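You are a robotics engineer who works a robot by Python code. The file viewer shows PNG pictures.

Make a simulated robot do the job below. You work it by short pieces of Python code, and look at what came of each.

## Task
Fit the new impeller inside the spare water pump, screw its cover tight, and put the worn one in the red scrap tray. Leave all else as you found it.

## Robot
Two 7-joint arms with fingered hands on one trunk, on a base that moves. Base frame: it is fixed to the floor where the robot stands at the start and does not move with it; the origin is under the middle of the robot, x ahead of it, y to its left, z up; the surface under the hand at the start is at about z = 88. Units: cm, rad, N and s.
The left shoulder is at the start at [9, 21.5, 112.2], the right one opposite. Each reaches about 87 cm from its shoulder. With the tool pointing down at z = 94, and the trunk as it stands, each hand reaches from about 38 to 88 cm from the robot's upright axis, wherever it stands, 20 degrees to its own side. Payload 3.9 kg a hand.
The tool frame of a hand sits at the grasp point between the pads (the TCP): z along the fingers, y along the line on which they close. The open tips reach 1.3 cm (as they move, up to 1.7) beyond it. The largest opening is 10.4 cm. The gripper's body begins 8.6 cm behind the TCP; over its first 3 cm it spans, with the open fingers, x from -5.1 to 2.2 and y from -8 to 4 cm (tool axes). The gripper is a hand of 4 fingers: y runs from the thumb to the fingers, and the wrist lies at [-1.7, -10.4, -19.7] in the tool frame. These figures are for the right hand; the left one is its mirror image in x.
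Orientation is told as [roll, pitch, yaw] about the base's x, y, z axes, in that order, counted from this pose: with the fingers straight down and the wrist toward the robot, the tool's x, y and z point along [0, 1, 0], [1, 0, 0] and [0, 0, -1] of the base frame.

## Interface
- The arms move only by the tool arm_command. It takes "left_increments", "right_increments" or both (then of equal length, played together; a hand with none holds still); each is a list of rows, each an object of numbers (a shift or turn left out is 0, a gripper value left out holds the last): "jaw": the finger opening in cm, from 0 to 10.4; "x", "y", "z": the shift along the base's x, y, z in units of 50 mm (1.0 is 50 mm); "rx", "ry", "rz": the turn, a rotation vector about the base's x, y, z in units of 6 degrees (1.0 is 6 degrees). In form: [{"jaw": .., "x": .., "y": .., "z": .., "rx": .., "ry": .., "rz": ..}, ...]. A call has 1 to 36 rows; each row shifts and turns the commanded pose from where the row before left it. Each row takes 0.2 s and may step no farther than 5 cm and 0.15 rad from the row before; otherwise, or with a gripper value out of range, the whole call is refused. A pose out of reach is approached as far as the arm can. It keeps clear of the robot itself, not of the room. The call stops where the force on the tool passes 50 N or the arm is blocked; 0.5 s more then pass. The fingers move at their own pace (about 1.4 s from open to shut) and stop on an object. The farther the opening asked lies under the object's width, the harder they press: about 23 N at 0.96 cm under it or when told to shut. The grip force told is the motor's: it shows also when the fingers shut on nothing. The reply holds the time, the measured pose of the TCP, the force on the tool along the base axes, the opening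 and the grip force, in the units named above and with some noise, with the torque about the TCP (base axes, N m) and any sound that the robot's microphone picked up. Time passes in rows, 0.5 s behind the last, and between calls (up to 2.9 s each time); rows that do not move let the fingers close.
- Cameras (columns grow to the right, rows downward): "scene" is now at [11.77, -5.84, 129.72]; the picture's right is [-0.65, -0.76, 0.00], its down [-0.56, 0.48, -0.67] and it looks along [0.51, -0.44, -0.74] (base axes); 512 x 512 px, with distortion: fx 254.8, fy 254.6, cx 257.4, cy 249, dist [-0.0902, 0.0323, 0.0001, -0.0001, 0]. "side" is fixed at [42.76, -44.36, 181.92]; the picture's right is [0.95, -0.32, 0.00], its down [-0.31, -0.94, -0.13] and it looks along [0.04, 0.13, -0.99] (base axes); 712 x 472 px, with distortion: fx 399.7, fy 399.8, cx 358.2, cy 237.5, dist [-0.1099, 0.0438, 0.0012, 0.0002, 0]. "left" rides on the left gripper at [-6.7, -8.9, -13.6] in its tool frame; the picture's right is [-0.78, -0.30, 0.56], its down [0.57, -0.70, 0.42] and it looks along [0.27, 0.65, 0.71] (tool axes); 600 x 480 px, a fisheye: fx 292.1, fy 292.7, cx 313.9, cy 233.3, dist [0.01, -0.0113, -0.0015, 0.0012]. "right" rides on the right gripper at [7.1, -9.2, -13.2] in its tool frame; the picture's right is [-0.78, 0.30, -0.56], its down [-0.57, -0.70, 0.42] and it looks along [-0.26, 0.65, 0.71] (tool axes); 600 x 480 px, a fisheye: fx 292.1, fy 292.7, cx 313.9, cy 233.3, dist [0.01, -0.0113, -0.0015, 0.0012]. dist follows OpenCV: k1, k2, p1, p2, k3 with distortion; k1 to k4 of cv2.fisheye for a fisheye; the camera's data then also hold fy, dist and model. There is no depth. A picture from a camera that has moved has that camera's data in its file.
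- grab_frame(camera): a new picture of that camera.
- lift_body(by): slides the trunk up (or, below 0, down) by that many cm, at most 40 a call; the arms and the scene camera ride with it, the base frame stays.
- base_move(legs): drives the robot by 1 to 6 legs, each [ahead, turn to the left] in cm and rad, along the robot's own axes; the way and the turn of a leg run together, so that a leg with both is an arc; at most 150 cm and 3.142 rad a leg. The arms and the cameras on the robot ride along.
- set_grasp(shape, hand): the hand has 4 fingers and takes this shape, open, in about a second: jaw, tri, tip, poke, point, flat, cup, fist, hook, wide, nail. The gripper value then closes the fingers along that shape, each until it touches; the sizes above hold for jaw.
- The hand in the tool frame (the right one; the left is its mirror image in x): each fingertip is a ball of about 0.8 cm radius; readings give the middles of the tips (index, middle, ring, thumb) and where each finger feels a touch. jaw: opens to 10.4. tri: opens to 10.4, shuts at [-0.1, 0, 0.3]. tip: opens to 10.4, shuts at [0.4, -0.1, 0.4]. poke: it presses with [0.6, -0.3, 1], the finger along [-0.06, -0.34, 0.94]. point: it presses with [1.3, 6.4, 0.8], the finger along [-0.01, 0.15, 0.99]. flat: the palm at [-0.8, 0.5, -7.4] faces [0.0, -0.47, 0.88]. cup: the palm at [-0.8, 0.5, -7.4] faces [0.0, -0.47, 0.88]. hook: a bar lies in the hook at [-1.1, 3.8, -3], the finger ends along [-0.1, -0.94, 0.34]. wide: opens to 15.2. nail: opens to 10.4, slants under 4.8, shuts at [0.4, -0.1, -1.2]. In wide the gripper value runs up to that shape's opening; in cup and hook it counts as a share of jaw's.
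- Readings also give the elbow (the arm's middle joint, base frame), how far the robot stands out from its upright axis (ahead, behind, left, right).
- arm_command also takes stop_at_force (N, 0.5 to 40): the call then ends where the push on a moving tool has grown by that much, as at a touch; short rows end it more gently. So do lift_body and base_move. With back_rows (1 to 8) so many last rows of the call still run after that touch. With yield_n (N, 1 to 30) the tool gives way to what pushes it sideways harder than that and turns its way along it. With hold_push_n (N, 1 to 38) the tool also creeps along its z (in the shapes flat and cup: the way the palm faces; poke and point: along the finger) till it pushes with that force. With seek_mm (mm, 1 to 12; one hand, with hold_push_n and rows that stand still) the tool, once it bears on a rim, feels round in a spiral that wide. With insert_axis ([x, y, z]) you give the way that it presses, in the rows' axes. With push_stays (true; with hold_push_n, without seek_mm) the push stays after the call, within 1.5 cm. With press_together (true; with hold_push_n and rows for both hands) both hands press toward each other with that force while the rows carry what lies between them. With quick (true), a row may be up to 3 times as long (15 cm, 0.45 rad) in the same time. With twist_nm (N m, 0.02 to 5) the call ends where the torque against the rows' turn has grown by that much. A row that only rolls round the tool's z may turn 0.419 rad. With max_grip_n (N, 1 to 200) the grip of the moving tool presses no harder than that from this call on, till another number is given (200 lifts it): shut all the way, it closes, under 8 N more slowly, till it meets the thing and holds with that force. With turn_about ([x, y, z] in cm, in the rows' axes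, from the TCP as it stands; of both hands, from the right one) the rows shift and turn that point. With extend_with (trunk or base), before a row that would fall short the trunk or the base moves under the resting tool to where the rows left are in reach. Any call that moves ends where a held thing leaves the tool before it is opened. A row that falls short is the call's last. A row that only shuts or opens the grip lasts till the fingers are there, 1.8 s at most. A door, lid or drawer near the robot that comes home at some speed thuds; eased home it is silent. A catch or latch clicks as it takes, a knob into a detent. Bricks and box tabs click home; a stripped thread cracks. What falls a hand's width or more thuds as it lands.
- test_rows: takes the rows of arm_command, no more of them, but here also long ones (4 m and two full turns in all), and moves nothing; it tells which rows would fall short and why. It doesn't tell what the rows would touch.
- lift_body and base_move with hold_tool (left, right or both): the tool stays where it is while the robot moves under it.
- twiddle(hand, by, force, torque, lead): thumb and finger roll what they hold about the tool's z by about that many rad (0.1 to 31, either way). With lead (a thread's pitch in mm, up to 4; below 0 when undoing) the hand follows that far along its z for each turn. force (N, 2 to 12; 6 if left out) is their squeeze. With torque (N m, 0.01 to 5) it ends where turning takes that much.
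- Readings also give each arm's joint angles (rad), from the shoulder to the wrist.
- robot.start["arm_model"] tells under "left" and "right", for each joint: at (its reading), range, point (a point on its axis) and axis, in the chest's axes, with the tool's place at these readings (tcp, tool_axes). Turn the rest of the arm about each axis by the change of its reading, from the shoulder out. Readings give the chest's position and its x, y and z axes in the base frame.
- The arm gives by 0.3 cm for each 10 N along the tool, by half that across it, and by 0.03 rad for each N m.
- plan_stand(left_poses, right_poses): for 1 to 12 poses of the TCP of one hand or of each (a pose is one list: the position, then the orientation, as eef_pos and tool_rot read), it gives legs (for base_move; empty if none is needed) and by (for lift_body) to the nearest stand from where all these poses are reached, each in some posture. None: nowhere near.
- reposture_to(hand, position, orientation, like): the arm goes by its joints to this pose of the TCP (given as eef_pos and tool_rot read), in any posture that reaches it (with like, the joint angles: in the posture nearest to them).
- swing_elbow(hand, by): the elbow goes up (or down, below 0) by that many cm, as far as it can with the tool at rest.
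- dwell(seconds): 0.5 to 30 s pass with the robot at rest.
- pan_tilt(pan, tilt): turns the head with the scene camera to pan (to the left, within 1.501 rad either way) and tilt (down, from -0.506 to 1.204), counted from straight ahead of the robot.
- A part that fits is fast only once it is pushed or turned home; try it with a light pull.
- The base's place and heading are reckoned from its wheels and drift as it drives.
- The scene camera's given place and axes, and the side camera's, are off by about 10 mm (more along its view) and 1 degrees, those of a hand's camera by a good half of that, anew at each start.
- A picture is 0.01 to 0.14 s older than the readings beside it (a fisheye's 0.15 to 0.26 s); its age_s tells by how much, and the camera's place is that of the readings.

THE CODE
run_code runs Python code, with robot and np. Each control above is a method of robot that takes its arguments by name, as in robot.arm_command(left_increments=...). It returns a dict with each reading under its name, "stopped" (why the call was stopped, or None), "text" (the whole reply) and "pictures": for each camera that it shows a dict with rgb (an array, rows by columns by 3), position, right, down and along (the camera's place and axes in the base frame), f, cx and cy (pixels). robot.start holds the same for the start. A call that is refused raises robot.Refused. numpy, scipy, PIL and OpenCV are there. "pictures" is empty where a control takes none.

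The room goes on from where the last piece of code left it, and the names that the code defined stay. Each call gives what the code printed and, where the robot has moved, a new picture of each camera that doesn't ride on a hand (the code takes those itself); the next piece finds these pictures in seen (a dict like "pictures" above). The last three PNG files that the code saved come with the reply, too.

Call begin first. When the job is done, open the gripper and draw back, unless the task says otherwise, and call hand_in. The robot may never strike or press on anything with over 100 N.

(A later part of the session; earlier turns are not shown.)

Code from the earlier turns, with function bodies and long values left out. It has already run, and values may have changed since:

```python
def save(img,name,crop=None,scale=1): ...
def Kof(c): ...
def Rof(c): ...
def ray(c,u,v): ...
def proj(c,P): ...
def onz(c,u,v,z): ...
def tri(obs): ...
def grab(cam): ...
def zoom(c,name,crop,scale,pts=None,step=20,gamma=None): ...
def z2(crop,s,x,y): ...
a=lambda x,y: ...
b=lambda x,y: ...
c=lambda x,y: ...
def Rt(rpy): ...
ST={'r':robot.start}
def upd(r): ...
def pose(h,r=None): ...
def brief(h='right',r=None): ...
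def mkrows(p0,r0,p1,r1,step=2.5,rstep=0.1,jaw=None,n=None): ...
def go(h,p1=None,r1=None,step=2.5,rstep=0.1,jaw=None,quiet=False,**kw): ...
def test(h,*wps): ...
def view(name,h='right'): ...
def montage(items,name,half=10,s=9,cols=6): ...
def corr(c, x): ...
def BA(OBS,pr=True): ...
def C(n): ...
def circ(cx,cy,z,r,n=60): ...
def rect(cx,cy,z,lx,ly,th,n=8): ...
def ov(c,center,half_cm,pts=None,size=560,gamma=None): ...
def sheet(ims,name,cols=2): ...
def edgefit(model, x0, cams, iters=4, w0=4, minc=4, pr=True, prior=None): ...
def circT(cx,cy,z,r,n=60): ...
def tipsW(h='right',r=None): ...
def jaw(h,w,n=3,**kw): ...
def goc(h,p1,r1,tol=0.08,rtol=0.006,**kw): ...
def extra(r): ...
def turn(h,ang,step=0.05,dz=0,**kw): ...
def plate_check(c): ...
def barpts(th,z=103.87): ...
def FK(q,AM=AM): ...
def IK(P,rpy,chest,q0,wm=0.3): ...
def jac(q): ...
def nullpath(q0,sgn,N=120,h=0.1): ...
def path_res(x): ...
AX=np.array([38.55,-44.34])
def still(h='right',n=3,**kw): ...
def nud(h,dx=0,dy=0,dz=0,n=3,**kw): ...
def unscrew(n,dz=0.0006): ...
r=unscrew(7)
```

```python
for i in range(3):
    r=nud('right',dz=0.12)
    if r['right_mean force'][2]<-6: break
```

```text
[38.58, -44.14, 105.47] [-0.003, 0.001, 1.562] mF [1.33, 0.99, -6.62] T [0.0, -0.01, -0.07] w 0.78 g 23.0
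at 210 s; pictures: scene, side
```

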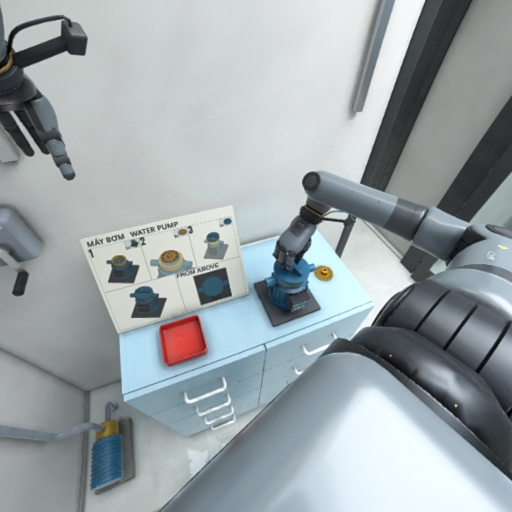

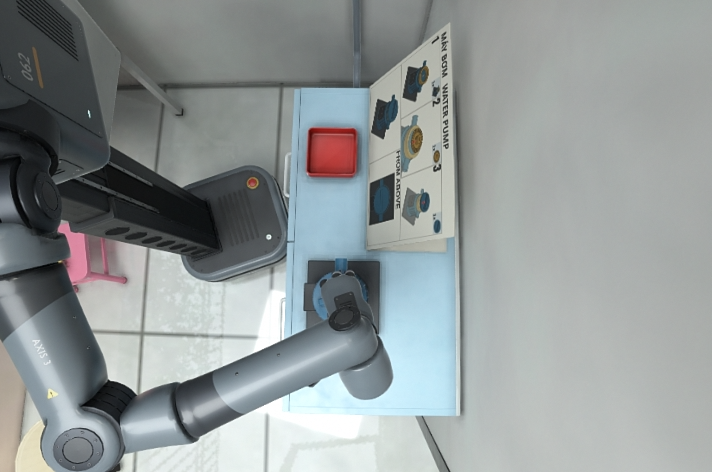

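```python
r=unscrew(1,dz=0.0008)
def bar_yaw(r):
    t=r['right_touch']; s=(t[0][1]-t[2][1])/(t[0][0]-t[2][0]); return r['right_tool_rot'][2]-np.arctan(s)
by_=bar_yaw(r); print('bar yaw',by_)
r=nud('right',dz=-0.25)
jaw('right',4.0,n=4)
go('right',[*AX,108.5],None,step=1)
go('right',[*AX,108.5],[0,0,0.3],rstep=0.12); print(ST['r']['right_joint angles'])
goc('right',[*AX,108.5],[0,0,by_-np.pi],rstep=0.12); print(ST['r']['right_joint angles'])
view('w4'); sheet([ov(C('w4'),[*AX,104],7,np.vstack([circ(*AX,103.9,5.23),rect(*AX,103.9+1.6,1.4,8,by_)]))],'a.png',1)
```

```text
[38.56, -44.14, 105.49] [-0.005, -0.004, 1.809] mF [0.25, 0.95, -7.19] T [0.03, 0.03, -0.07] [[0.75, 0.73, 0.34], [-1.0, 0.55, 0.37], [-2.87, 0.31, 0.05], [-0.04, -0.85, 0.17]]
bar yaw 1.6934943319694962
[38.57, -44.14, 105.46] [-0.005, -0.004, 1.809] mF [-0.76, 1.41, -3.14] T [0.02, -0.02, -0.03] w 0.75 g 22.7
right pos [38.53, -44.05, 105.42] rot [-0.007, -0.001, 1.811] F [0.0, -0.4, -0.5] T [0.01, 0.0, 0.0] w 4.06 g 0.0 stop None
  tips [[0.85, 2.88, 0.47], [-1.08, 2.78, 0.35], [-3.16, 2.83, -0.03], [-0.07, -2.76, 0.16]] touch None
right pos [38.61, -44.32, 108.57] rot [-0.007, -0.001, 1.812] F [0.4, -0.3, 0.8] T [0.0, 0.01, 0.04] w 4.06 g 0.1 stop None
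right pos [38.46, -44.31, 108.46] rot [0.003, 0.002, 0.301] F [0.5, -0.6, -0.9] T [-0.02, -0.02, 0.01] w 4.06 g 0.1 stop None
[-0.881, 1.255, 0.442, 2.231, 1.281, -0.693, -0.07]
right pos [38.58, -44.46, 108.52] rot [0.0, -0.002, -1.446] F [0.2, -0.2, -0.1] T [0.0, -0.05, -0.01] w 4.06 g 0.0 stop None
[-0.265, 0.784, -0.096, 2.246, 0.089, -1.909, 1.723]
at 224 s; pictures: scene, side, a.png
```

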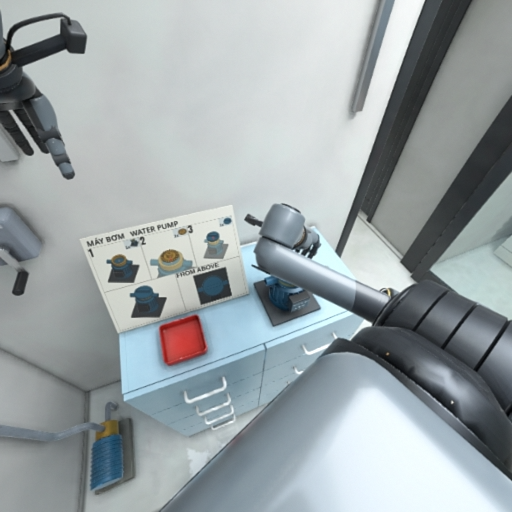

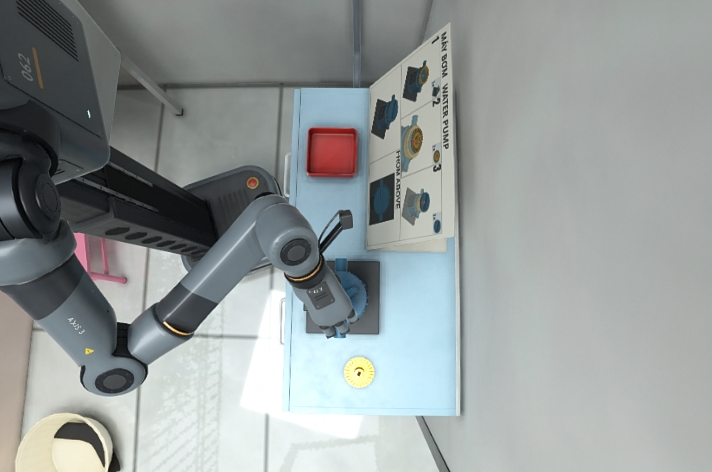

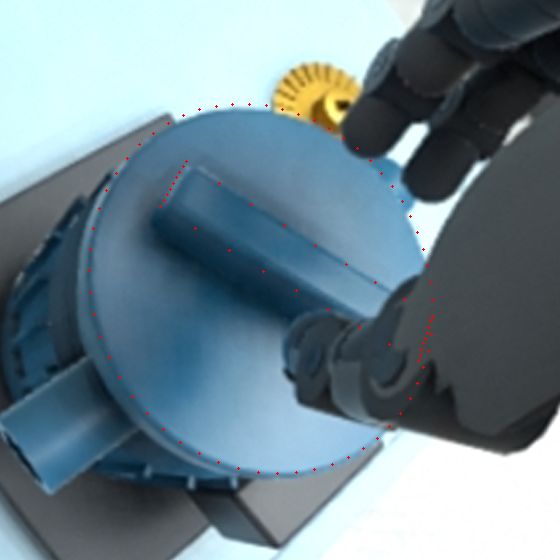

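```python
go('right',[*AX,106.3],None,step=1)
r=go('right',[*AX,104.8],None,step=0.15,stop_at_force=2.5); print(r.get('right_touch'))
upd(robot.arm_command(right_increments=[{'z':0.03},{}])); brief()
r=jaw('right',0,n=6); print(r['right_mean force'])
for i in range(5):
    r=nud('right',dz=0.12)
    if r['right_mean force'][2]<-5: break
r=unscrew(12,dz=0.0008); print(r['right_joint angles'])
```

```text
right pos [38.46, -44.22, 106.28] rot [0.0, -0.002, -1.446] F [1.2, -0.4, -0.8] T [-0.01, -0.03, 0.0] w 4.06 g 0.0 stop None
right pos [38.43, -44.44, 105.25] rot [0.0, 0.0, -1.446] F [0.4, 0.2, 1.8] T [0.05, -0.01, -0.03] w 3.95 g 0.1 stop stopped in row 9 (right hand): the force on the tool changed by as much as was asked; the commanded pose now lies on the row's line, as far along as the tool got
[None, None, None, [0.36, -3.25, 1.33]]
right pos [38.53, -44.49, 105.44] rot [0.0, 0.0, -1.446] F [0.4, 0.2, -0.2] T [-0.03, 0.01, 0.03] w 3.98 g 0.1 stop None
right pos [38.53, -44.51, 105.44] rot [0.0, -0.002, -1.444] F [-0.7, 0.0, -1.2] T [-0.03, -0.02, 0.02] w 0.8 g 23.2 stop None
  tips [[0.8, 0.95, 0.41], [-1.12, 1.11, 0.45], [-2.97, 1.14, -0.08], [0.0, -1.38, 0.27]] touch [[0.79, 0.48, 0.41], [-1.1, 0.5, 0.37], [-3.04, 0.46, 0.0], [0.08, -0.92, 0.18]]
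[0.1, -0.23, 0.15]
[38.54, -44.52, 105.47] [0.0, -0.002, -1.444] mF [-0.66, 1.13, -3.13] T [-0.01, 0.0, 0.03] w 0.74 g 23.4
[38.55, -44.53, 105.49] [0.0, -0.002, -1.446] mF [-1.19, 1.54, -6.34] T [-0.01, -0.04, 0.03] w 0.73 g 23.0
[38.38, -44.33, 105.46] [0.0, 0.0, -1.202] mF [-0.27, 0.41, -4.73] T [-0.03, 0.0, -0.03] [[0.84, 0.58, 0.37], [-1.12, 0.39, 0.36], [-2.99, 0.32, 0.01], [0.02, -0.82, 0.25]]
[38.42, -44.34, 105.47] [0.001, 0.0, -0.956] mF [1.18, -0.44, -3.85] T [-0.02, -0.04, -0.07] [[0.78, 0.65, 0.38], [-1.06, 0.39, 0.44], [-2.91, 0.19, -0.05], [-0.02, -0.93, 0.25]]
[38.58, -44.38, 105.41] [-0.003, -0.001, -0.707] mF [1.57, 0.25, -4.1] T [-0.03, -0.04, -0.1] [[0.8, 0.62, 0.48], [-1.11, 0.44, 0.48], [-3.0, 0.19, 0.04], [-0.02, -0.85, 0.21]]
[38.61, -44.36, 105.43] [-0.002, 0.002, -0.449] mF [2.32, 0.29, -4.34] T [-0.03, -0.05, -0.05] [[0.78, 0.57, 0.37], [-1.12, 0.45, 0.46], [-3.01, 0.22, 0.02], [0.05, -0.83, 0.31]]
[38.65, -44.32, 105.35] [0.0, 0.0, -0.201] mF [2.67, 1.8, -4.29] T [0.03, -0.03, -0.07] [[0.81, 0.62, 0.38], [-1.09, 0.39, 0.39], [-3.0, 0.19, 0.09], [-0.08, -0.95, 0.35]]
[38.67, -44.28, 105.37] [-0.002, -0.001, 0.045] mF [2.67, 1.78, -5.04] T [0.03, -0.07, -0.05] [[0.78, 0.57, 0.34], [-1.04, 0.44, 0.42], [-2.96, 0.2, -0.03], [-0.15, -0.92, 0.15]]
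[38.7, -44.3, 105.43] [-0.001, -0.006, 0.297] mF [2.68, 2.52, -4.98] T [0.01, -0.03, -0.08] [[0.82, 0.63, 0.36], [-1.12, 0.53, 0.43], [-3.04, 0.28, 0.01], [-0.12, -0.95, 0.21]]
[38.68, -44.26, 105.43] [-0.002, -0.006, 0.549] mF [3.01, 2.87, -3.52] T [0.04, -0.07, -0.07] [[0.84, 0.74, 0.32], [-1.12, 0.53, 0.44], [-2.93, 0.29, -0.05], [-0.15, -0.84, 0.15]]
[38.68, -44.2, 105.55] [-0.003, -0.001, 0.795] mF [3.19, 3.27, -4.72] T [0.05, -0.03, -0.04] [[0.8, 0.7, 0.4], [-1.1, 0.52, 0.38], [-2.95, 0.36, -0.01], [-0.03, -0.79, 0.21]]
[38.67, -44.18, 105.57] [-0.002, -0.004, 1.043] mF [1.61, 4.27, -4.7] T [0.06, -0.01, -0.08] [[0.79, 0.65, 0.42], [-1.12, 0.51, 0.38], [-3.04, 0.33, 0.06], [-0.12, -0.82, 0.19]]
[38.67, -44.16, 105.57] [-0.003, 0.001, 1.294] mF [1.16, 4.37, -3.1] T [0.03, 0.0, -0.05] [[0.81, 0.71, 0.44], [-1.07, 0.42, 0.42], [-3.0, 0.29, -0.01], [-0.05, -0.75, 0.26]]
[38.72, -44.08, 105.4] [-0.002, -0.004, 1.545] mF [1.45, 3.99, -3.17] T [0.03, 0.0, -0.08] [[0.83, 0.63, 0.43], [-1.14, 0.47, 0.34], [-2.96, 0.29, -0.09], [-0.08, -0.77, 0.14]]
[-0.222, 1.353, 0.014, 1.754, 1.984, -1.361, -1.559]
at 252 s; pictures: scene, side
```

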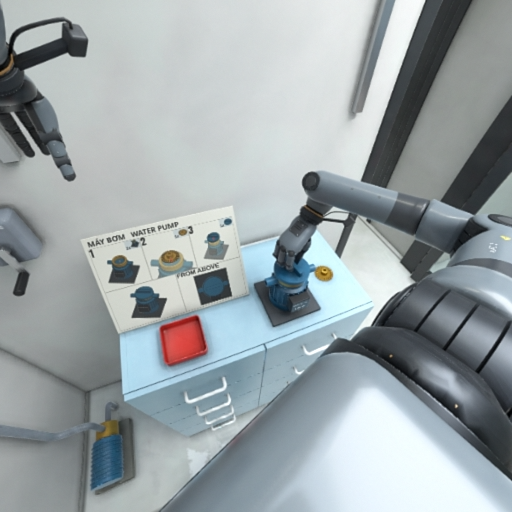

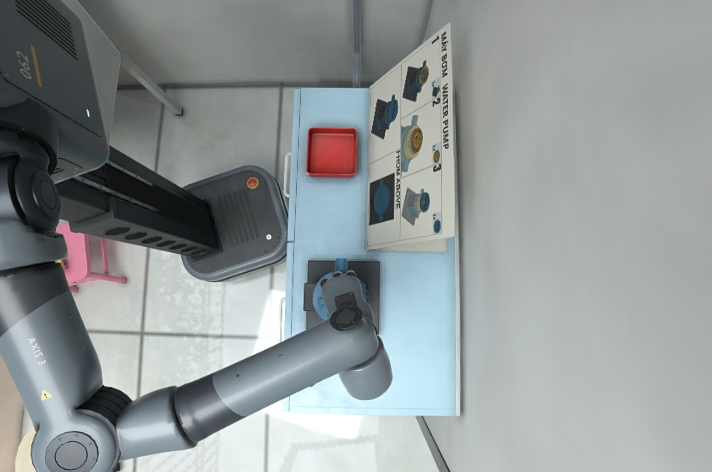

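```python
r=nud('right',dx=0.05,dy=0.1)
for i in range(4):
    r=nud('right',dz=0.12); print(r['right_touch'])
    if r['right_mean force'][2]<-8: break
c_=view('t8'); sheet([plate_check(C('t8'))],'a.png',1)
```

```text
[38.73, -44.07, 105.4] [-0.002, -0.002, 1.545] mF [0.21, 3.59, -3.04] T [0.08, 0.05, -0.07] w 0.63 g 22.6
[38.72, -44.08, 105.42] [-0.002, -0.004, 1.545] mF [0.69, 3.96, -4.01] T [0.02, -0.01, -0.07] w 0.63 g 23.3
[[0.84, 0.61, 0.37], [-1.07, 0.55, 0.42], [-2.97, 0.27, -0.07], [-0.07, -0.83, 0.21]]
[38.72, -44.09, 105.43] [-0.002, -0.004, 1.545] mF [1.4, 4.58, -7.05] T [0.05, -0.02, -0.04] w 0.63 g 23.3
[[0.85, 0.73, 0.42], [-1.01, 0.51, 0.38], [-3.03, 0.33, -0.05], [-0.19, -0.77, 0.22]]
[38.72, -44.09, 105.44] [0.0, -0.004, 1.545] mF [1.99, 5.1, -8.88] T [0.05, -0.01, -0.09] w 0.62 g 22.9
[[0.84, 0.66, 0.37], [-1.12, 0.41, 0.33], [-3.0, 0.32, 0.04], [-0.02, -0.87, 0.2]]
at 256 s; pictures: scene, side, a.png
```

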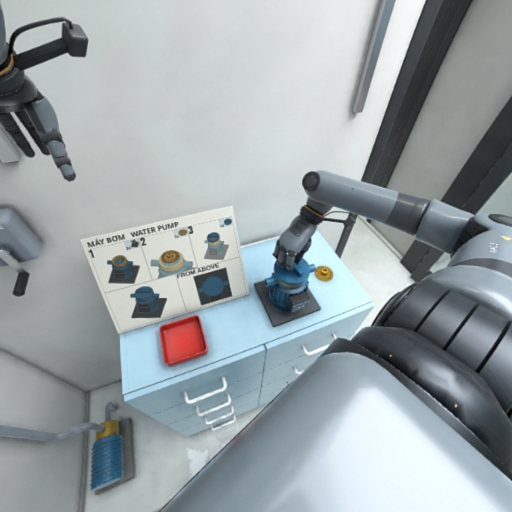

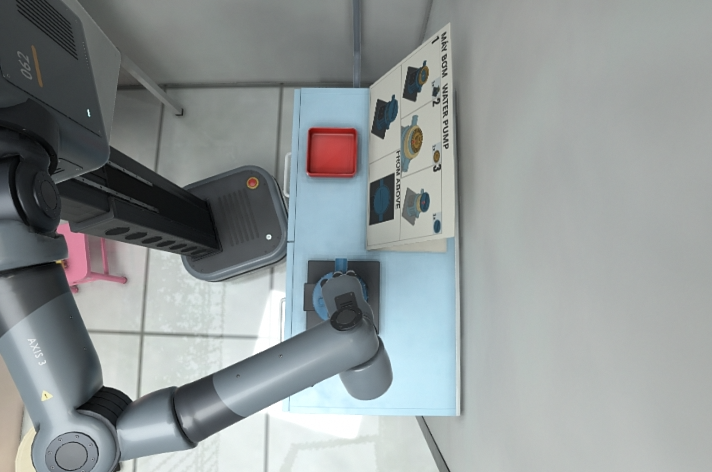

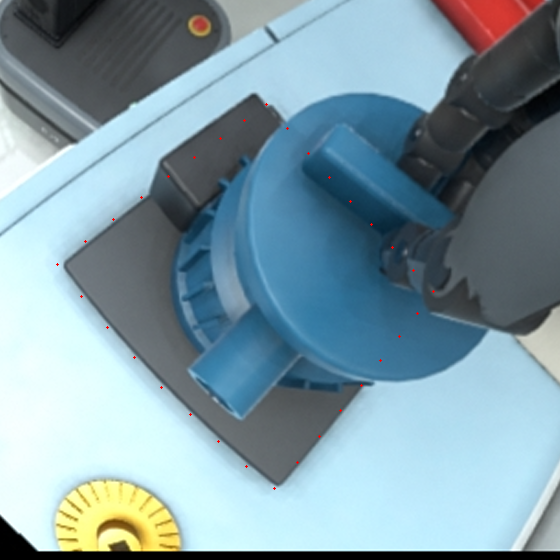

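```python
r=nud('right',dz=-0.12)
r=unscrew(1,dz=0.0008)
def regrip(r,dzback):
    by_=bar_yaw(r); print('bar yaw',by_)
    r=nud('right',dz=-dzback)
    jaw('right',4.0,n=4)
    go('right',[*AX,108.8],None,step=1,quiet=True)
    go('right',[*AX,108.8],[0,0,0.3],rstep=0.12,quiet=True); print(ST['r']['right_joint angles'])
    goc('right',[*AX,108.8],[0,0,by_-np.pi],rstep=0.12); print(ST['r']['right_joint angles'])
    return by_
by_=regrip(r,0.25)
view('w5'); sheet([ov(C(n),[*AX,104],7,np.vstack([circ(*AX,103.9,5.23),rect(*AX,103.9+1.6,1.4,8,by_)])) for n in ['w4','w5']],'a.png',2)
for n in ['w3','w4','w5']: edgefit(lambda x,i:circT(*x),[38.57,-44.32,103.8,5.23],[C(n)],w0=4,iters=5,prior=lambda x:[(x[3]-5.2)*100])
go('right',[*AX,106.3],None,step=1)
r=go('right',[*AX,104.8],None,step=0.15,stop_at_force=2.5); print(r.get('right_touch'))
```

```text
[38.72, -44.08, 105.43] [-0.002, -0.004, 1.545] mF [1.86, 5.08, -7.29] T [0.0, -0.03, -0.07] w 0.62 g 23.0
[38.7, -44.05, 105.44] [-0.007, -0.002, 1.792] mF [0.6, 4.28, -7.08] T [0.02, 0.02, -0.06] [[0.79, 0.67, 0.36], [-1.14, 0.44, 0.36], [-2.96, 0.18, 0.07], [-0.01, -0.79, 0.26]]
bar yaw 1.662069464672024
[38.7, -44.04, 105.42] [-0.004, -0.003, 1.79] mF [0.26, 3.27, -2.62] T [0.04, 0.0, -0.08] w 0.63 g 22.7
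right pos [38.72, -44.05, 105.39] rot [-0.007, -0.002, 1.792] F [-0.5, -1.0, 0.6] T [-0.01, 0.01, 0.02] w 3.94 g 0.0 stop None
  tips [[0.9, 2.78, 0.34], [-1.04, 2.81, 0.43], [-3.18, 2.8, 0.04], [0.04, -2.86, 0.26]] touch None
[-0.867, 1.23, 0.433, 2.241, 1.253, -0.703, -0.068]
right pos [38.56, -44.29, 108.9] rot [-0.003, -0.003, -1.471] F [-0.3, 0.3, 0.0] T [-0.02, 0.01, -0.03] w 3.94 g 0.0 stop None
[-0.246, 0.73, -0.089, 2.234, 0.042, -1.941, 1.698]
fit [38.663, -44.235, 104.009, 5.2] med 0.4 n 38
fit [38.506, -44.387, 103.713, 5.2] med 0.25 n 51
fit [38.534, -44.313, 103.908, 5.2] med 0.25 n 51
right pos [38.43, -44.27, 106.26] rot [-0.002, -0.003, -1.471] F [-0.6, 0.5, 0.1] T [-0.02, 0.0, 0.01] w 3.94 g 0.1 stop None
right pos [38.53, -44.39, 105.36] rot [-0.001, -0.001, -1.473] F [-0.6, 0.4, 1.3] T [0.01, -0.02, -0.02] w 3.94 g 0.0 stop stopped in row 8 (right hand): the force on the tool changed by as much as was asked; the commanded pose now lies on the row's line, as far along as the tool got
[[1.4, 2.92, 1.33], None, None, None]
at 276 s; pictures: scene, side, a.png
```

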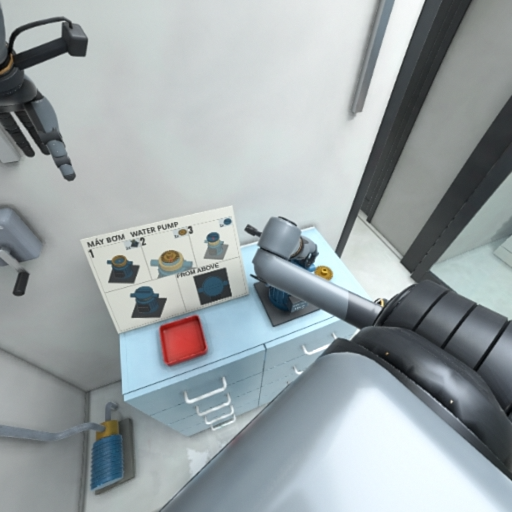

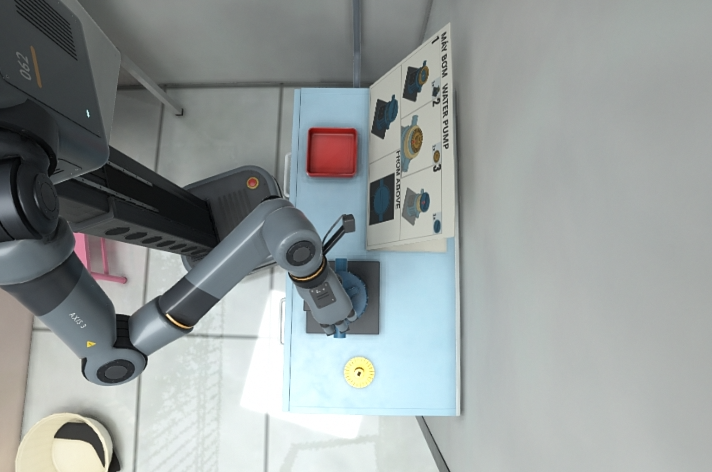

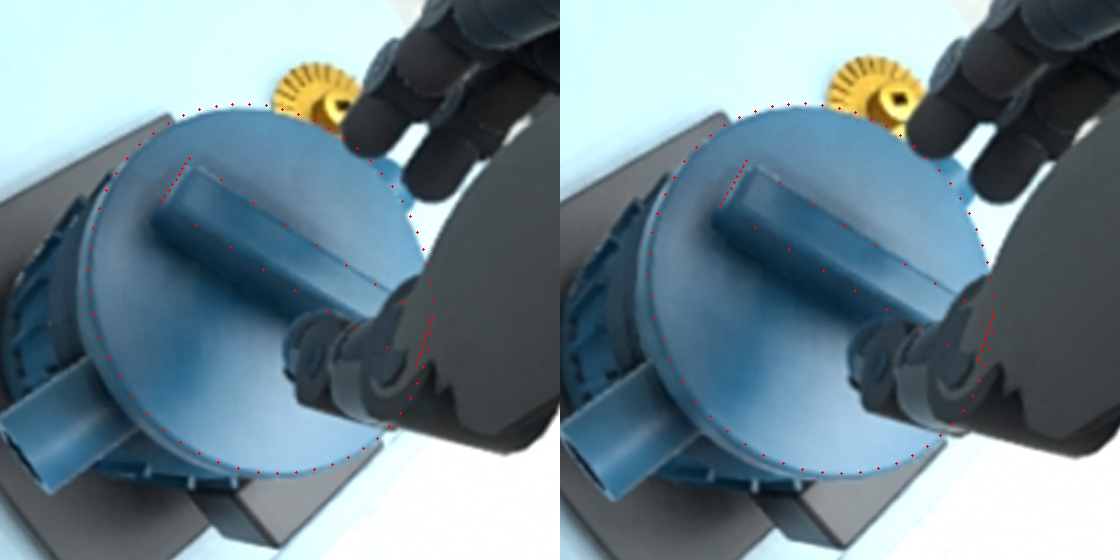

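```python
def stroke(n=13):
    upd(robot.arm_command(right_increments=[{'z':0.03},{}])); brief()
    r=jaw('right',0,n=6); print(r['right_mean force'])
    for i in range(5):
        r=nud('right',dz=0.12)
        if r['right_mean force'][2]<-5: break
    r=unscrew(n,dz=0.0008); print(r['right_joint angles']); return r
r=stroke()
```

```text
right pos [38.33, -44.41, 105.39] rot [-0.003, -0.001, -1.473] F [0.0, -0.1, 0.6] T [0.02, 0.03, -0.01] w 3.94 g 0.0 stop None
right pos [38.46, -44.5, 105.42] rot [0.0, -0.002, -1.471] F [0.8, -3.2, 0.3] T [-0.02, -0.01, 0.03] w 0.5 g 23.2 stop None
  tips [[0.74, 0.92, 0.42], [-1.09, 0.92, 0.37], [-2.98, 0.89, 0.14], [-0.01, -1.47, 0.32]] touch [[0.79, 0.53, 0.41], [-1.16, 0.38, 0.38], [-2.97, 0.29, 0.11], [-0.03, -0.92, 0.21]]
[0.3, -1.49, 0.35]
[38.46, -44.5, 105.44] [-0.002, 0.0, -1.471] mF [0.54, -2.89, -2.88] T [-0.05, -0.04, 0.05] w 0.49 g 22.3
[38.47, -44.5, 105.45] [-0.002, 0.0, -1.471] mF [-0.1, -2.5, -5.12] T [-0.07, -0.03, 0.03] w 0.49 g 23.1
[38.5, -44.51, 105.48] [-0.003, -0.005, -1.23] mF [-0.5, -2.37, -6.46] T [-0.04, 0.03, -0.08] [[0.82, 0.48, 0.45], [-1.1, 0.21, 0.52], [-2.84, 0.07, 0.05], [-0.1, -0.97, 0.3]]
[38.5, -44.38, 105.53] [0.0, -0.009, -0.974] mF [0.59, -3.1, -5.19] T [-0.06, -0.05, -0.08] [[0.79, 0.6, 0.49], [-1.07, 0.33, 0.47], [-2.95, 0.13, -0.06], [0.02, -0.89, 0.29]]
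[38.69, -44.49, 105.53] [-0.001, -0.007, -0.731] mF [2.3, -2.15, -5.11] T [-0.04, -0.03, -0.08] [[0.82, 0.55, 0.48], [-1.08, 0.29, 0.46], [-2.93, 0.05, -0.05], [-0.01, -0.78, 0.27]]
[38.76, -44.42, 105.5] [0.002, -0.009, -0.482] mF [2.09, -2.17, -5.36] T [-0.03, -0.05, -0.1] [[0.85, 0.67, 0.5], [-1.03, 0.32, 0.49], [-2.9, 0.1, -0.03], [-0.01, -0.92, 0.26]]
[38.79, -44.38, 105.51] [0.0, -0.006, -0.229] mF [3.95, -0.69, -5.84] T [-0.02, -0.08, -0.06] [[0.73, 0.54, 0.53], [-1.14, 0.41, 0.52], [-2.92, 0.09, 0.01], [0.03, -0.9, 0.33]]
[38.66, -44.27, 105.58] [0.0, -0.01, 0.014] mF [4.94, 0.54, -6.2] T [-0.03, -0.08, -0.09] [[0.81, 0.58, 0.49], [-1.09, 0.45, 0.48], [-2.97, 0.17, 0.01], [-0.11, -0.91, 0.25]]
[38.65, -44.23, 105.62] [0.0, -0.009, 0.268] mF [4.22, 0.82, -6.15] T [0.0, -0.08, -0.1] [[0.77, 0.63, 0.49], [-1.13, 0.35, 0.55], [-2.9, 0.21, 0.05], [0.01, -0.86, 0.27]]
[38.77, -44.23, 105.58] [-0.002, -0.008, 0.515] mF [5.29, 0.85, -5.52] T [0.04, -0.04, -0.07] [[0.78, 0.61, 0.51], [-1.13, 0.38, 0.44], [-2.78, 0.21, -0.01], [0.05, -0.92, 0.28]]
[38.76, -44.19, 105.59] [-0.002, -0.009, 0.768] mF [3.7, 2.52, -3.72] T [0.06, -0.05, -0.07] [[0.75, 0.59, 0.46], [-1.1, 0.37, 0.49], [-2.93, 0.18, 0.03], [0.04, -0.93, 0.3]]
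[38.76, -44.21, 105.67] [-0.005, -0.006, 1.019] mF [3.63, 4.01, -4.23] T [0.04, -0.05, -0.07] [[0.81, 0.62, 0.52], [-1.13, 0.41, 0.47], [-2.89, 0.2, -0.01], [-0.01, -0.88, 0.32]]
[38.74, -44.17, 105.67] [-0.002, -0.007, 1.262] mF [2.38, 4.33, -4.48] T [0.07, 0.01, -0.07] [[0.81, 0.64, 0.46], [-1.09, 0.4, 0.51], [-2.97, 0.19, -0.01], [-0.01, -0.91, 0.23]]
[38.53, -44.09, 105.74] [-0.009, -0.007, 1.521] mF [2.4, 4.49, -4.6] T [0.04, -0.05, -0.06] [[0.74, 0.57, 0.54], [-1.13, 0.43, 0.43], [-2.88, 0.25, 0.03], [-0.03, -0.84, 0.33]]
[38.49, -44.07, 105.74] [-0.007, -0.006, 1.762] mF [0.57, 5.38, -3.78] T [0.05, -0.02, -0.08] [[0.78, 0.6, 0.53], [-1.07, 0.33, 0.52], [-2.95, 0.16, -0.01], [-0.08, -0.86, 0.31]]
[-0.103, 1.342, -0.072, 1.707, 1.974, -1.499, -1.714]
at 303 s; pictures: scene, side
```

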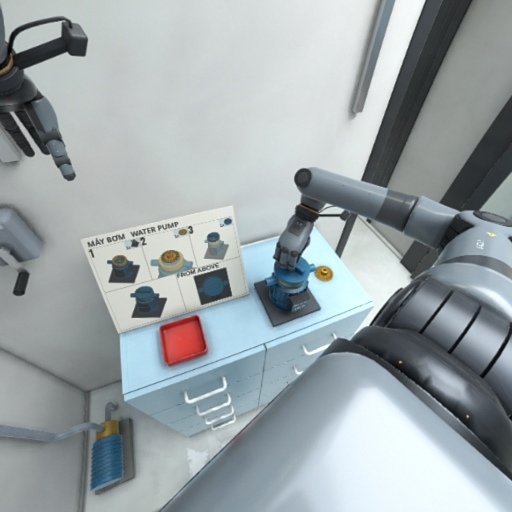

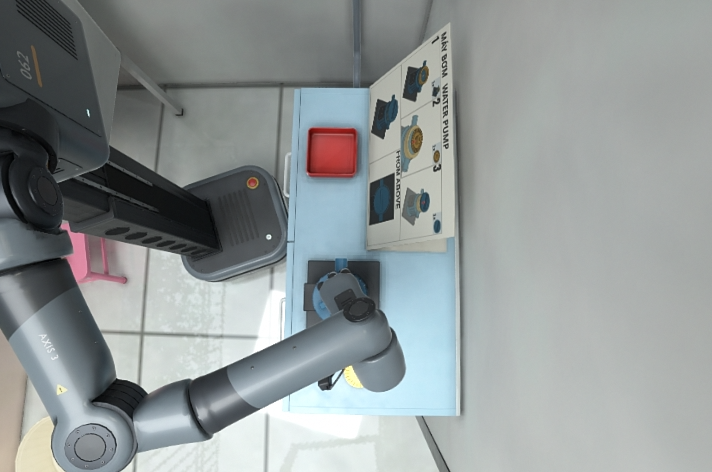

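```python
def null_xy(h='right',it=4,tol=1.2,k=0.04):
    r=still(h,4)
    for i in range(it):
        F=np.array(r[h+'_mean force'])
        if np.hypot(F[0],F[1])<tol: break
        r=nud(h,dx=float(np.clip(F[0]*k,-.25,.25)),dy=float(np.clip(F[1]*k,-.25,.25)))
    return r
r=null_xy()
for i in range(4):
    r=nud('right',dz=0.12); print(r['right_touch'])
    if r['right_mean force'][2]<-8: break
```

```text
[38.49, -44.05, 105.73] [-0.006, -0.006, 1.76] mF [0.56, 2.45, -3.3] T [0.06, 0.0, -0.07] w 0.35 g 23.1
[38.6, -43.99, 105.62] [-0.004, -0.004, 1.76] mF [2.05, 1.68, -2.41] T [0.06, -0.01, -0.09] w 0.37 g 23.0
[38.62, -43.99, 105.62] [-0.004, -0.004, 1.76] mF [0.26, 1.28, -2.67] T [0.05, -0.02, -0.05] w 0.35 g 22.8
[38.61, -43.96, 105.62] [-0.004, -0.004, 1.76] mF [0.97, -0.28, -1.99] T [0.0, 0.01, -0.06] w 0.34 g 23.1
[38.61, -43.96, 105.63] [-0.004, -0.004, 1.76] mF [0.73, -0.16, -4.07] T [0.04, -0.05, -0.09] w 0.34 g 22.8
[[0.74, 0.62, 0.52], [-1.13, 0.38, 0.46], [-2.84, 0.19, -0.04], [0.0, -0.87, 0.29]]
[38.61, -43.97, 105.65] [-0.001, -0.004, 1.762] mF [0.74, -0.36, -6.89] T [0.04, -0.04, -0.02] w 0.34 g 23.0
[[0.84, 0.57, 0.44], [-1.16, 0.41, 0.55], [-2.95, 0.22, -0.01], [0.0, -0.92, 0.36]]
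[38.62, -43.97, 105.67] [-0.001, -0.005, 1.762] mF [0.59, 1.23, -9.8] T [0.04, -0.04, -0.04] w 0.35 g 23.1
[[0.82, 0.61, 0.48], [-1.08, 0.36, 0.49], [-2.94, 0.19, 0.06], [0.01, -0.89, 0.28]]
at 310 s; pictures: scene, side
```

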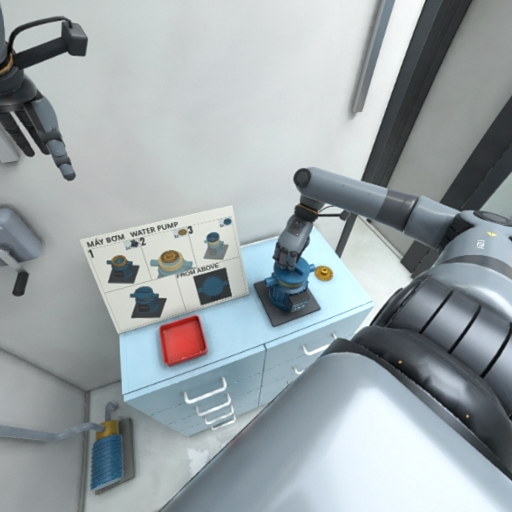

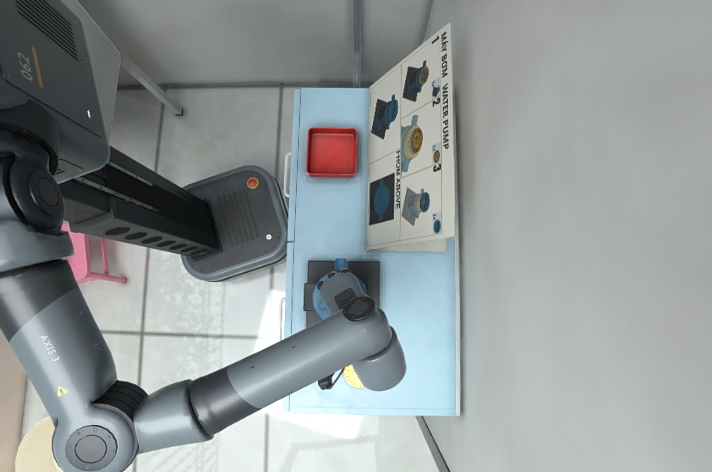

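```python
by_=regrip(r,0.4)
go('right',[*AX,106.5],None,step=1)
r=go('right',[*AX,104.8],None,step=0.15,stop_at_force=2.5); print(r.get('right_touch'))
r=stroke()
```

```text
bar yaw 1.650759007730714
[38.62, -43.96, 105.63] [-0.002, -0.004, 1.762] mF [0.19, -0.34, -3.26] T [0.02, 0.01, -0.05] w 0.35 g 23.1
right pos [38.6, -43.92, 105.75] rot [-0.002, -0.002, 1.763] F [-0.1, -0.4, 0.4] T [0.06, 0.0, -0.02] w 4.03 g 0.1 stop None
  tips [[0.88, 2.84, 0.35], [-1.05, 2.8, 0.38], [-3.13, 2.84, 0.07], [-0.02, -2.91, 0.32]] touch None
[-0.862, 1.232, 0.436, 2.234, 1.276, -0.71, -0.08]
right pos [38.56, -44.35, 108.81] rot [-0.004, 0.0, -1.49] F [-0.5, 0.7, -0.1] T [0.02, -0.02, -0.01] w 4.03 g 0.1 stop None
[-0.239, 0.735, -0.093, 2.225, 0.052, -1.946, 1.717]
right pos [38.56, -44.39, 106.52] rot [-0.004, 0.0, -1.49] F [-0.3, 0.4, -0.4] T [0.01, 0.01, -0.05] w 4.03 g 0.1 stop None
right pos [38.68, -44.55, 105.4] rot [-0.002, -0.002, -1.49] F [0.1, -0.4, 1.3] T [-0.05, -0.05, -0.03] w 4.05 g 0.0 stop stopped in row 9 (right hand): the force on the tool changed by as much as was asked; the commanded pose now lies on the row's line, as far along as the tool got
[[1.37, 2.88, 1.33], None, None, None]
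right pos [38.48, -44.38, 105.63] rot [-0.002, 0.0, -1.49] F [-0.2, -0.3, 0.1] T [-0.01, 0.0, 0.0] w 4.04 g 0.1 stop None
right pos [38.41, -44.51, 105.56] rot [-0.004, -0.001, -1.488] F [1.1, -2.0, 0.3] T [-0.02, -0.01, 0.06] w 0.52 g 23.3 stop None
  tips [[0.65, 0.91, 0.39], [-1.12, 0.88, 0.39], [-3.02, 0.84, 0.12], [0.01, -1.44, 0.28]] touch [[0.76, 0.41, 0.42], [-1.09, 0.42, 0.43], [-3.02, 0.48, 0.12], [0.02, -0.96, 0.29]]
[0.28, -1.31, 0.41]
[38.41, -44.5, 105.57] [-0.004, -0.001, -1.488] mF [0.31, -2.97, -1.15] T [0.0, 0.01, 0.05] w 0.51 g 23.0
[38.41, -44.5, 105.59] [-0.004, 0.0, -1.488] mF [-0.1, -2.79, -4.47] T [-0.02, -0.02, 0.06] w 0.46 g 23.1
[38.55, -44.53, 105.63] [-0.004, 0.0, -1.488] mF [-0.42, -2.45, -7.63] T [-0.05, -0.01, 0.05] w 0.47 g 22.9
[38.56, -44.55, 105.66] [-0.006, -0.002, -1.244] mF [0.02, -0.51, -8.04] T [-0.08, -0.02, -0.07] [[0.79, 0.53, 0.51], [-1.13, 0.25, 0.34], [-2.86, 0.12, 0.07], [0.14, -1.01, 0.27]]
[38.64, -44.41, 105.63] [-0.005, -0.003, -0.992] mF [1.11, -2.55, -6.66] T [-0.04, -0.06, -0.06] [[0.78, 0.48, 0.43], [-1.1, 0.22, 0.4], [-2.91, 0.12, 0.18], [0.11, -0.97, 0.3]]
[38.69, -44.4, 105.69] [-0.004, -0.006, -0.741] mF [3.01, -1.14, -6.87] T [-0.06, -0.03, -0.07] [[0.87, 0.49, 0.55], [-1.05, 0.29, 0.34], [-2.95, 0.18, 0.18], [0.07, -1.04, 0.34]]
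[38.74, -44.37, 105.7] [0.002, -0.007, -0.488] mF [3.68, 0.51, -7.83] T [-0.06, -0.13, -0.09] [[0.8, 0.43, 0.49], [-1.08, 0.27, 0.42], [-2.9, 0.09, 0.1], [0.0, -1.04, 0.33]]
[38.83, -44.42, 105.83] [0.0, -0.001, -0.239] mF [5.39, 0.79, -8.57] T [-0.03, -0.1, -0.07] [[0.76, 0.59, 0.45], [-1.1, 0.31, 0.3], [-2.87, 0.05, 0.18], [-0.06, -0.87, 0.29]]
[38.7, -44.36, 105.66] [-0.002, -0.008, 0.012] mF [5.29, 1.35, -8.54] T [-0.05, -0.09, -0.1] [[0.9, 0.54, 0.54], [-1.1, 0.3, 0.32], [-2.87, 0.05, 0.2], [0.03, -0.89, 0.31]]
[38.71, -44.35, 105.66] [-0.004, -0.01, 0.256] mF [4.97, 1.0, -8.11] T [0.03, -0.04, -0.02] [[0.81, 0.65, 0.48], [-0.94, 0.39, 0.36], [-2.91, 0.0, 0.09], [0.09, -0.87, 0.31]]
[38.7, -44.31, 105.68] [-0.001, -0.006, 0.513] mF [4.51, 3.54, -8.53] T [0.03, -0.02, -0.1] [[0.92, 0.6, 0.51], [-0.99, 0.35, 0.46], [-2.89, -0.03, 0.05], [0.14, -0.98, 0.23]]
[38.92, -44.18, 105.76] [-0.001, -0.008, 0.759] mF [4.52, 3.95, -6.72] T [0.04, -0.04, -0.08] [[0.8, 0.53, 0.45], [-0.95, 0.22, 0.36], [-2.85, 0.01, 0.08], [0.01, -0.88, 0.15]]
[38.9, -44.13, 105.77] [-0.007, -0.004, 1.004] mF [2.3, 5.5, -6.44] T [0.07, -0.02, -0.07] [[0.78, 0.66, 0.48], [-0.96, 0.27, 0.4], [-2.84, -0.09, 0.16], [-0.02, -0.86, 0.21]]
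[38.67, -44.09, 105.79] [-0.005, -0.008, 1.256] mF [3.22, 6.11, -6.7] T [0.11, -0.05, -0.07] [[0.8, 0.68, 0.52], [-0.96, 0.35, 0.4], [-2.8, 0.07, 0.08], [-0.12, -0.86, 0.22]]
[38.64, -44.06, 105.8] [-0.002, -0.01, 1.508] mF [0.51, 5.83, -6.21] T [0.1, 0.0, -0.05] [[0.87, 0.72, 0.5], [-1.01, 0.48, 0.41], [-2.8, 0.08, 0.12], [-0.13, -0.91, 0.19]]
[38.68, -44.1, 105.99] [-0.007, -0.004, 1.759] mF [0.62, 6.27, -5.76] T [0.1, 0.0, -0.1] [[0.86, 0.68, 0.51], [-1.06, 0.44, 0.4], [-2.84, 0.13, 0.14], [-0.12, -0.9, 0.23]]
[-0.106, 1.328, -0.07, 1.709, 1.958, -1.499, -1.71]
at 354 s; pictures: scene, side
```

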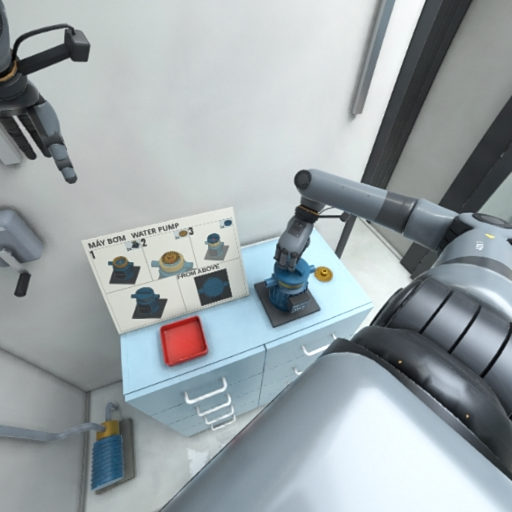

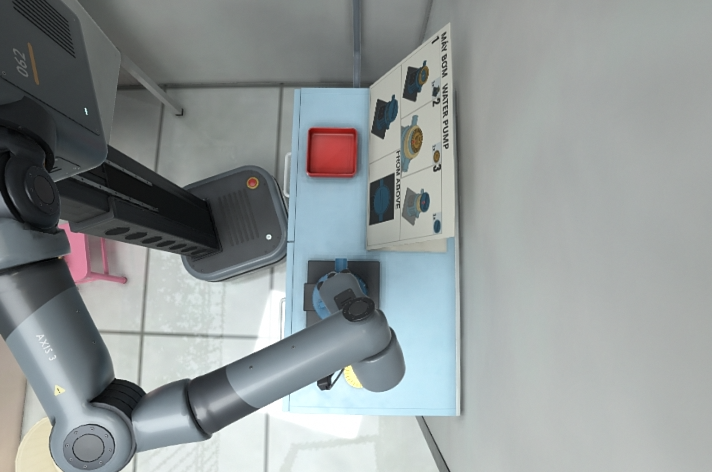

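```python
r=null_xy(it=2)
by_=regrip(r,0.1)
go('right',[*AX,106.7],None,step=1)
r=go('right',[*AX,104.8],None,step=0.15,stop_at_force=2.5); print(r.get('right_touch'))
r=stroke()
```

```text
[38.67, -44.08, 106.0] [-0.007, -0.003, 1.759] mF [0.73, 3.47, -5.57] T [0.08, 0.01, -0.06] w 0.42 g 23.3
[38.67, -44.06, 106.0] [-0.002, -0.002, 1.755] mF [0.34, 0.74, -4.72] T [0.09, 0.02, -0.09] w 0.37 g 23.1
bar yaw 1.6194722860144992
[38.67, -44.05, 105.99] [-0.002, -0.002, 1.755] mF [0.36, 0.82, -2.56] T [0.09, -0.02, -0.03] w 0.37 g 22.5
right pos [38.65, -44.06, 106.04] rot [-0.003, -0.003, 1.757] F [0.0, 0.8, -0.2] T [-0.04, -0.03, 0.0] w 3.95 g 0.1 stop None
  tips [[0.92, 2.8, 0.45], [-1.11, 2.87, 0.39], [-3.18, 2.83, -0.04], [0.02, -2.9, 0.33]] touch None
[-0.869, 1.232, 0.456, 2.236, 1.29, -0.723, -0.082]
right pos [38.39, -44.39, 108.66] rot [-0.005, 0.0, -1.524] F [0.1, 0.9, 0.0] T [-0.01, -0.03, 0.01] w 3.95 g 0.1 stop None
[-0.23, 0.738, -0.096, 2.224, 0.061, -1.974, 1.747]
right pos [38.53, -44.36, 106.69] rot [-0.005, 0.0, -1.524] F [0.5, 0.6, 0.2] T [-0.01, -0.03, -0.03] w 3.95 g 0.0 stop None
right pos [38.63, -44.26, 105.59] rot [-0.003, 0.0, -1.524] F [0.2, 0.0, 1.1] T [-0.05, -0.01, -0.01] w 4.03 g 0.1 stop stopped in row 11 (right hand): the force on the tool changed by as much as was asked; the commanded pose now lies on the row's line, as far along as the tool got
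[[1.47, 2.86, 1.26], None, None, None]
right pos [38.66, -44.39, 105.68] rot [-0.005, 0.0, -1.524] F [0.2, -0.9, -0.2] T [0.0, -0.03, -0.02] w 4.01 g 0.1 stop None
right pos [38.65, -44.41, 105.68] rot [-0.005, 0.0, -1.523] F [1.1, -3.0, -0.2] T [-0.06, -0.02, 0.12] w 0.81 g 23.6 stop None
  tips [[0.71, 1.06, 0.44], [-1.11, 1.12, 0.36], [-3.02, 1.0, 0.15], [0.04, -1.39, 0.19]] touch [[0.84, 0.64, 0.45], [-1.12, 0.64, 0.27], [-3.02, 0.5, 0.09], [-0.06, -0.8, 0.26]]
[-0.06, -0.67, 0.3]
[38.65, -44.41, 105.7] [-0.005, 0.0, -1.523] mF [-0.78, -2.45, -2.87] T [-0.06, -0.04, 0.06] w 0.81 g 23.2
[38.66, -44.42, 105.72] [-0.005, 0.001, -1.523] mF [-0.24, -2.07, -4.78] T [-0.06, -0.04, 0.05] w 0.73 g 22.9
[38.54, -44.32, 105.66] [-0.005, 0.001, -1.523] mF [-1.59, -1.72, -7.87] T [-0.05, -0.01, 0.06] w 0.69 g 23.2
[38.55, -44.3, 105.7] [-0.007, -0.001, -1.27] mF [-1.15, 0.04, -8.89] T [-0.05, -0.01, -0.05] [[0.8, 0.7, 0.4], [-1.14, 0.52, 0.42], [-2.98, 0.33, -0.02], [-0.03, -0.82, 0.25]]
[38.69, -44.32, 105.76] [-0.005, -0.005, -1.019] mF [-0.41, 1.38, -9.47] T [-0.04, -0.07, -0.06] [[0.77, 0.59, 0.41], [-1.05, 0.53, 0.42], [-3.0, 0.26, -0.03], [-0.02, -0.75, 0.32]]
[38.71, -44.29, 105.77] [-0.003, -0.004, -0.772] mF [0.33, 1.27, -9.88] T [-0.03, -0.01, -0.06] [[0.79, 0.63, 0.37], [-1.04, 0.51, 0.4], [-2.96, 0.31, 0.07], [-0.06, -0.76, 0.28]]
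[38.79, -44.22, 105.87] [-0.002, -0.002, -0.52] mF [1.28, 2.66, -9.77] T [-0.02, -0.07, -0.11] [[0.82, 0.66, 0.44], [-1.18, 0.53, 0.39], [-2.98, 0.34, 0.05], [-0.1, -0.85, 0.21]]
[38.77, -44.19, 105.89] [-0.001, -0.004, -0.277] mF [1.49, 2.79, -9.78] T [-0.03, -0.06, -0.08] [[0.74, 0.69, 0.45], [-1.13, 0.48, 0.4], [-2.91, 0.25, 0.04], [-0.11, -0.81, 0.17]]
[38.59, -44.26, 105.89] [-0.005, -0.007, -0.027] mF [0.25, 0.02, -3.33] T [-0.03, 0.0, -0.01] [[0.77, 0.59, 0.4], [-1.07, 0.47, 0.38], [-3.0, 0.49, 0.08], [-0.09, -0.82, 0.26]]
[38.61, -44.22, 105.87] [-0.002, -0.003, 0.227] mF [0.83, 1.26, -2.97] T [0.03, -0.01, -0.06] [[0.8, 0.6, 0.37], [-1.05, 0.52, 0.38], [-3.02, 0.36, 0.06], [-0.1, -0.8, 0.23]]
[-0.925, 1.368, 0.309, 2.204, 1.072, -0.496, 0.194]
at 390 s; pictures: scene, side
```

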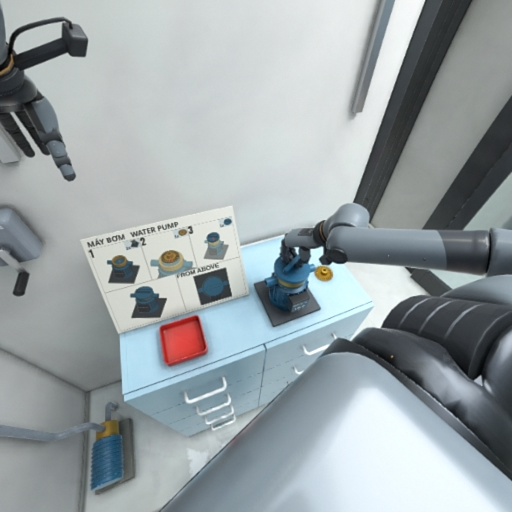

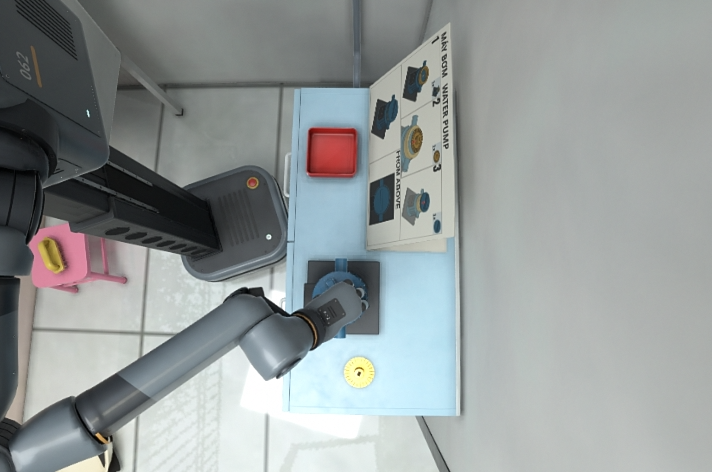

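```python
for i in range(4):
    r=nud('right',dz=0.15)
    if r['right_mean force'][2]<-7: break
else:
    r=nud('right',dz=0.4); r=nud('right',dz=0.4)
print(r['right_touch'])
c_=view('t9'); save(c_['rgb'],'r.png',None,1.5)
```

```text
[38.56, -44.35, 106.06] [-0.002, -0.003, 0.227] mF [0.01, -0.03, -3.26] T [0.01, -0.01, 0.03] w 0.68 g 22.4
[38.68, -44.35, 106.27] [-0.002, -0.003, 0.227] mF [-0.37, 0.03, -2.98] T [0.02, 0.02, -0.02] w 0.68 g 22.8
[38.48, -44.28, 106.44] [-0.002, -0.003, 0.227] mF [-0.53, 0.66, -3.13] T [0.03, 0.01, -0.03] w 0.68 g 22.7
[38.68, -44.33, 106.67] [-0.002, -0.003, 0.227] mF [0.11, 0.17, -2.95] T [0.03, -0.02, 0.0] w 0.68 g 23.0
[38.64, -44.33, 107.04] [-0.002, -0.003, 0.227] mF [0.0, 0.17, -3.05] T [-0.01, 0.02, 0.02] w 0.68 g 23.3
[38.52, -44.39, 107.48] [-0.002, -0.003, 0.227] mF [-0.05, 0.2, -3.06] T [-0.02, 0.0, 0.0] w 0.68 g 22.6
[[0.79, 0.62, 0.42], [-1.08, 0.48, 0.41], [-2.98, 0.46, 0.01], [-0.09, -0.83, 0.34]]
at 396 s; pictures: scene, side, r.png
```

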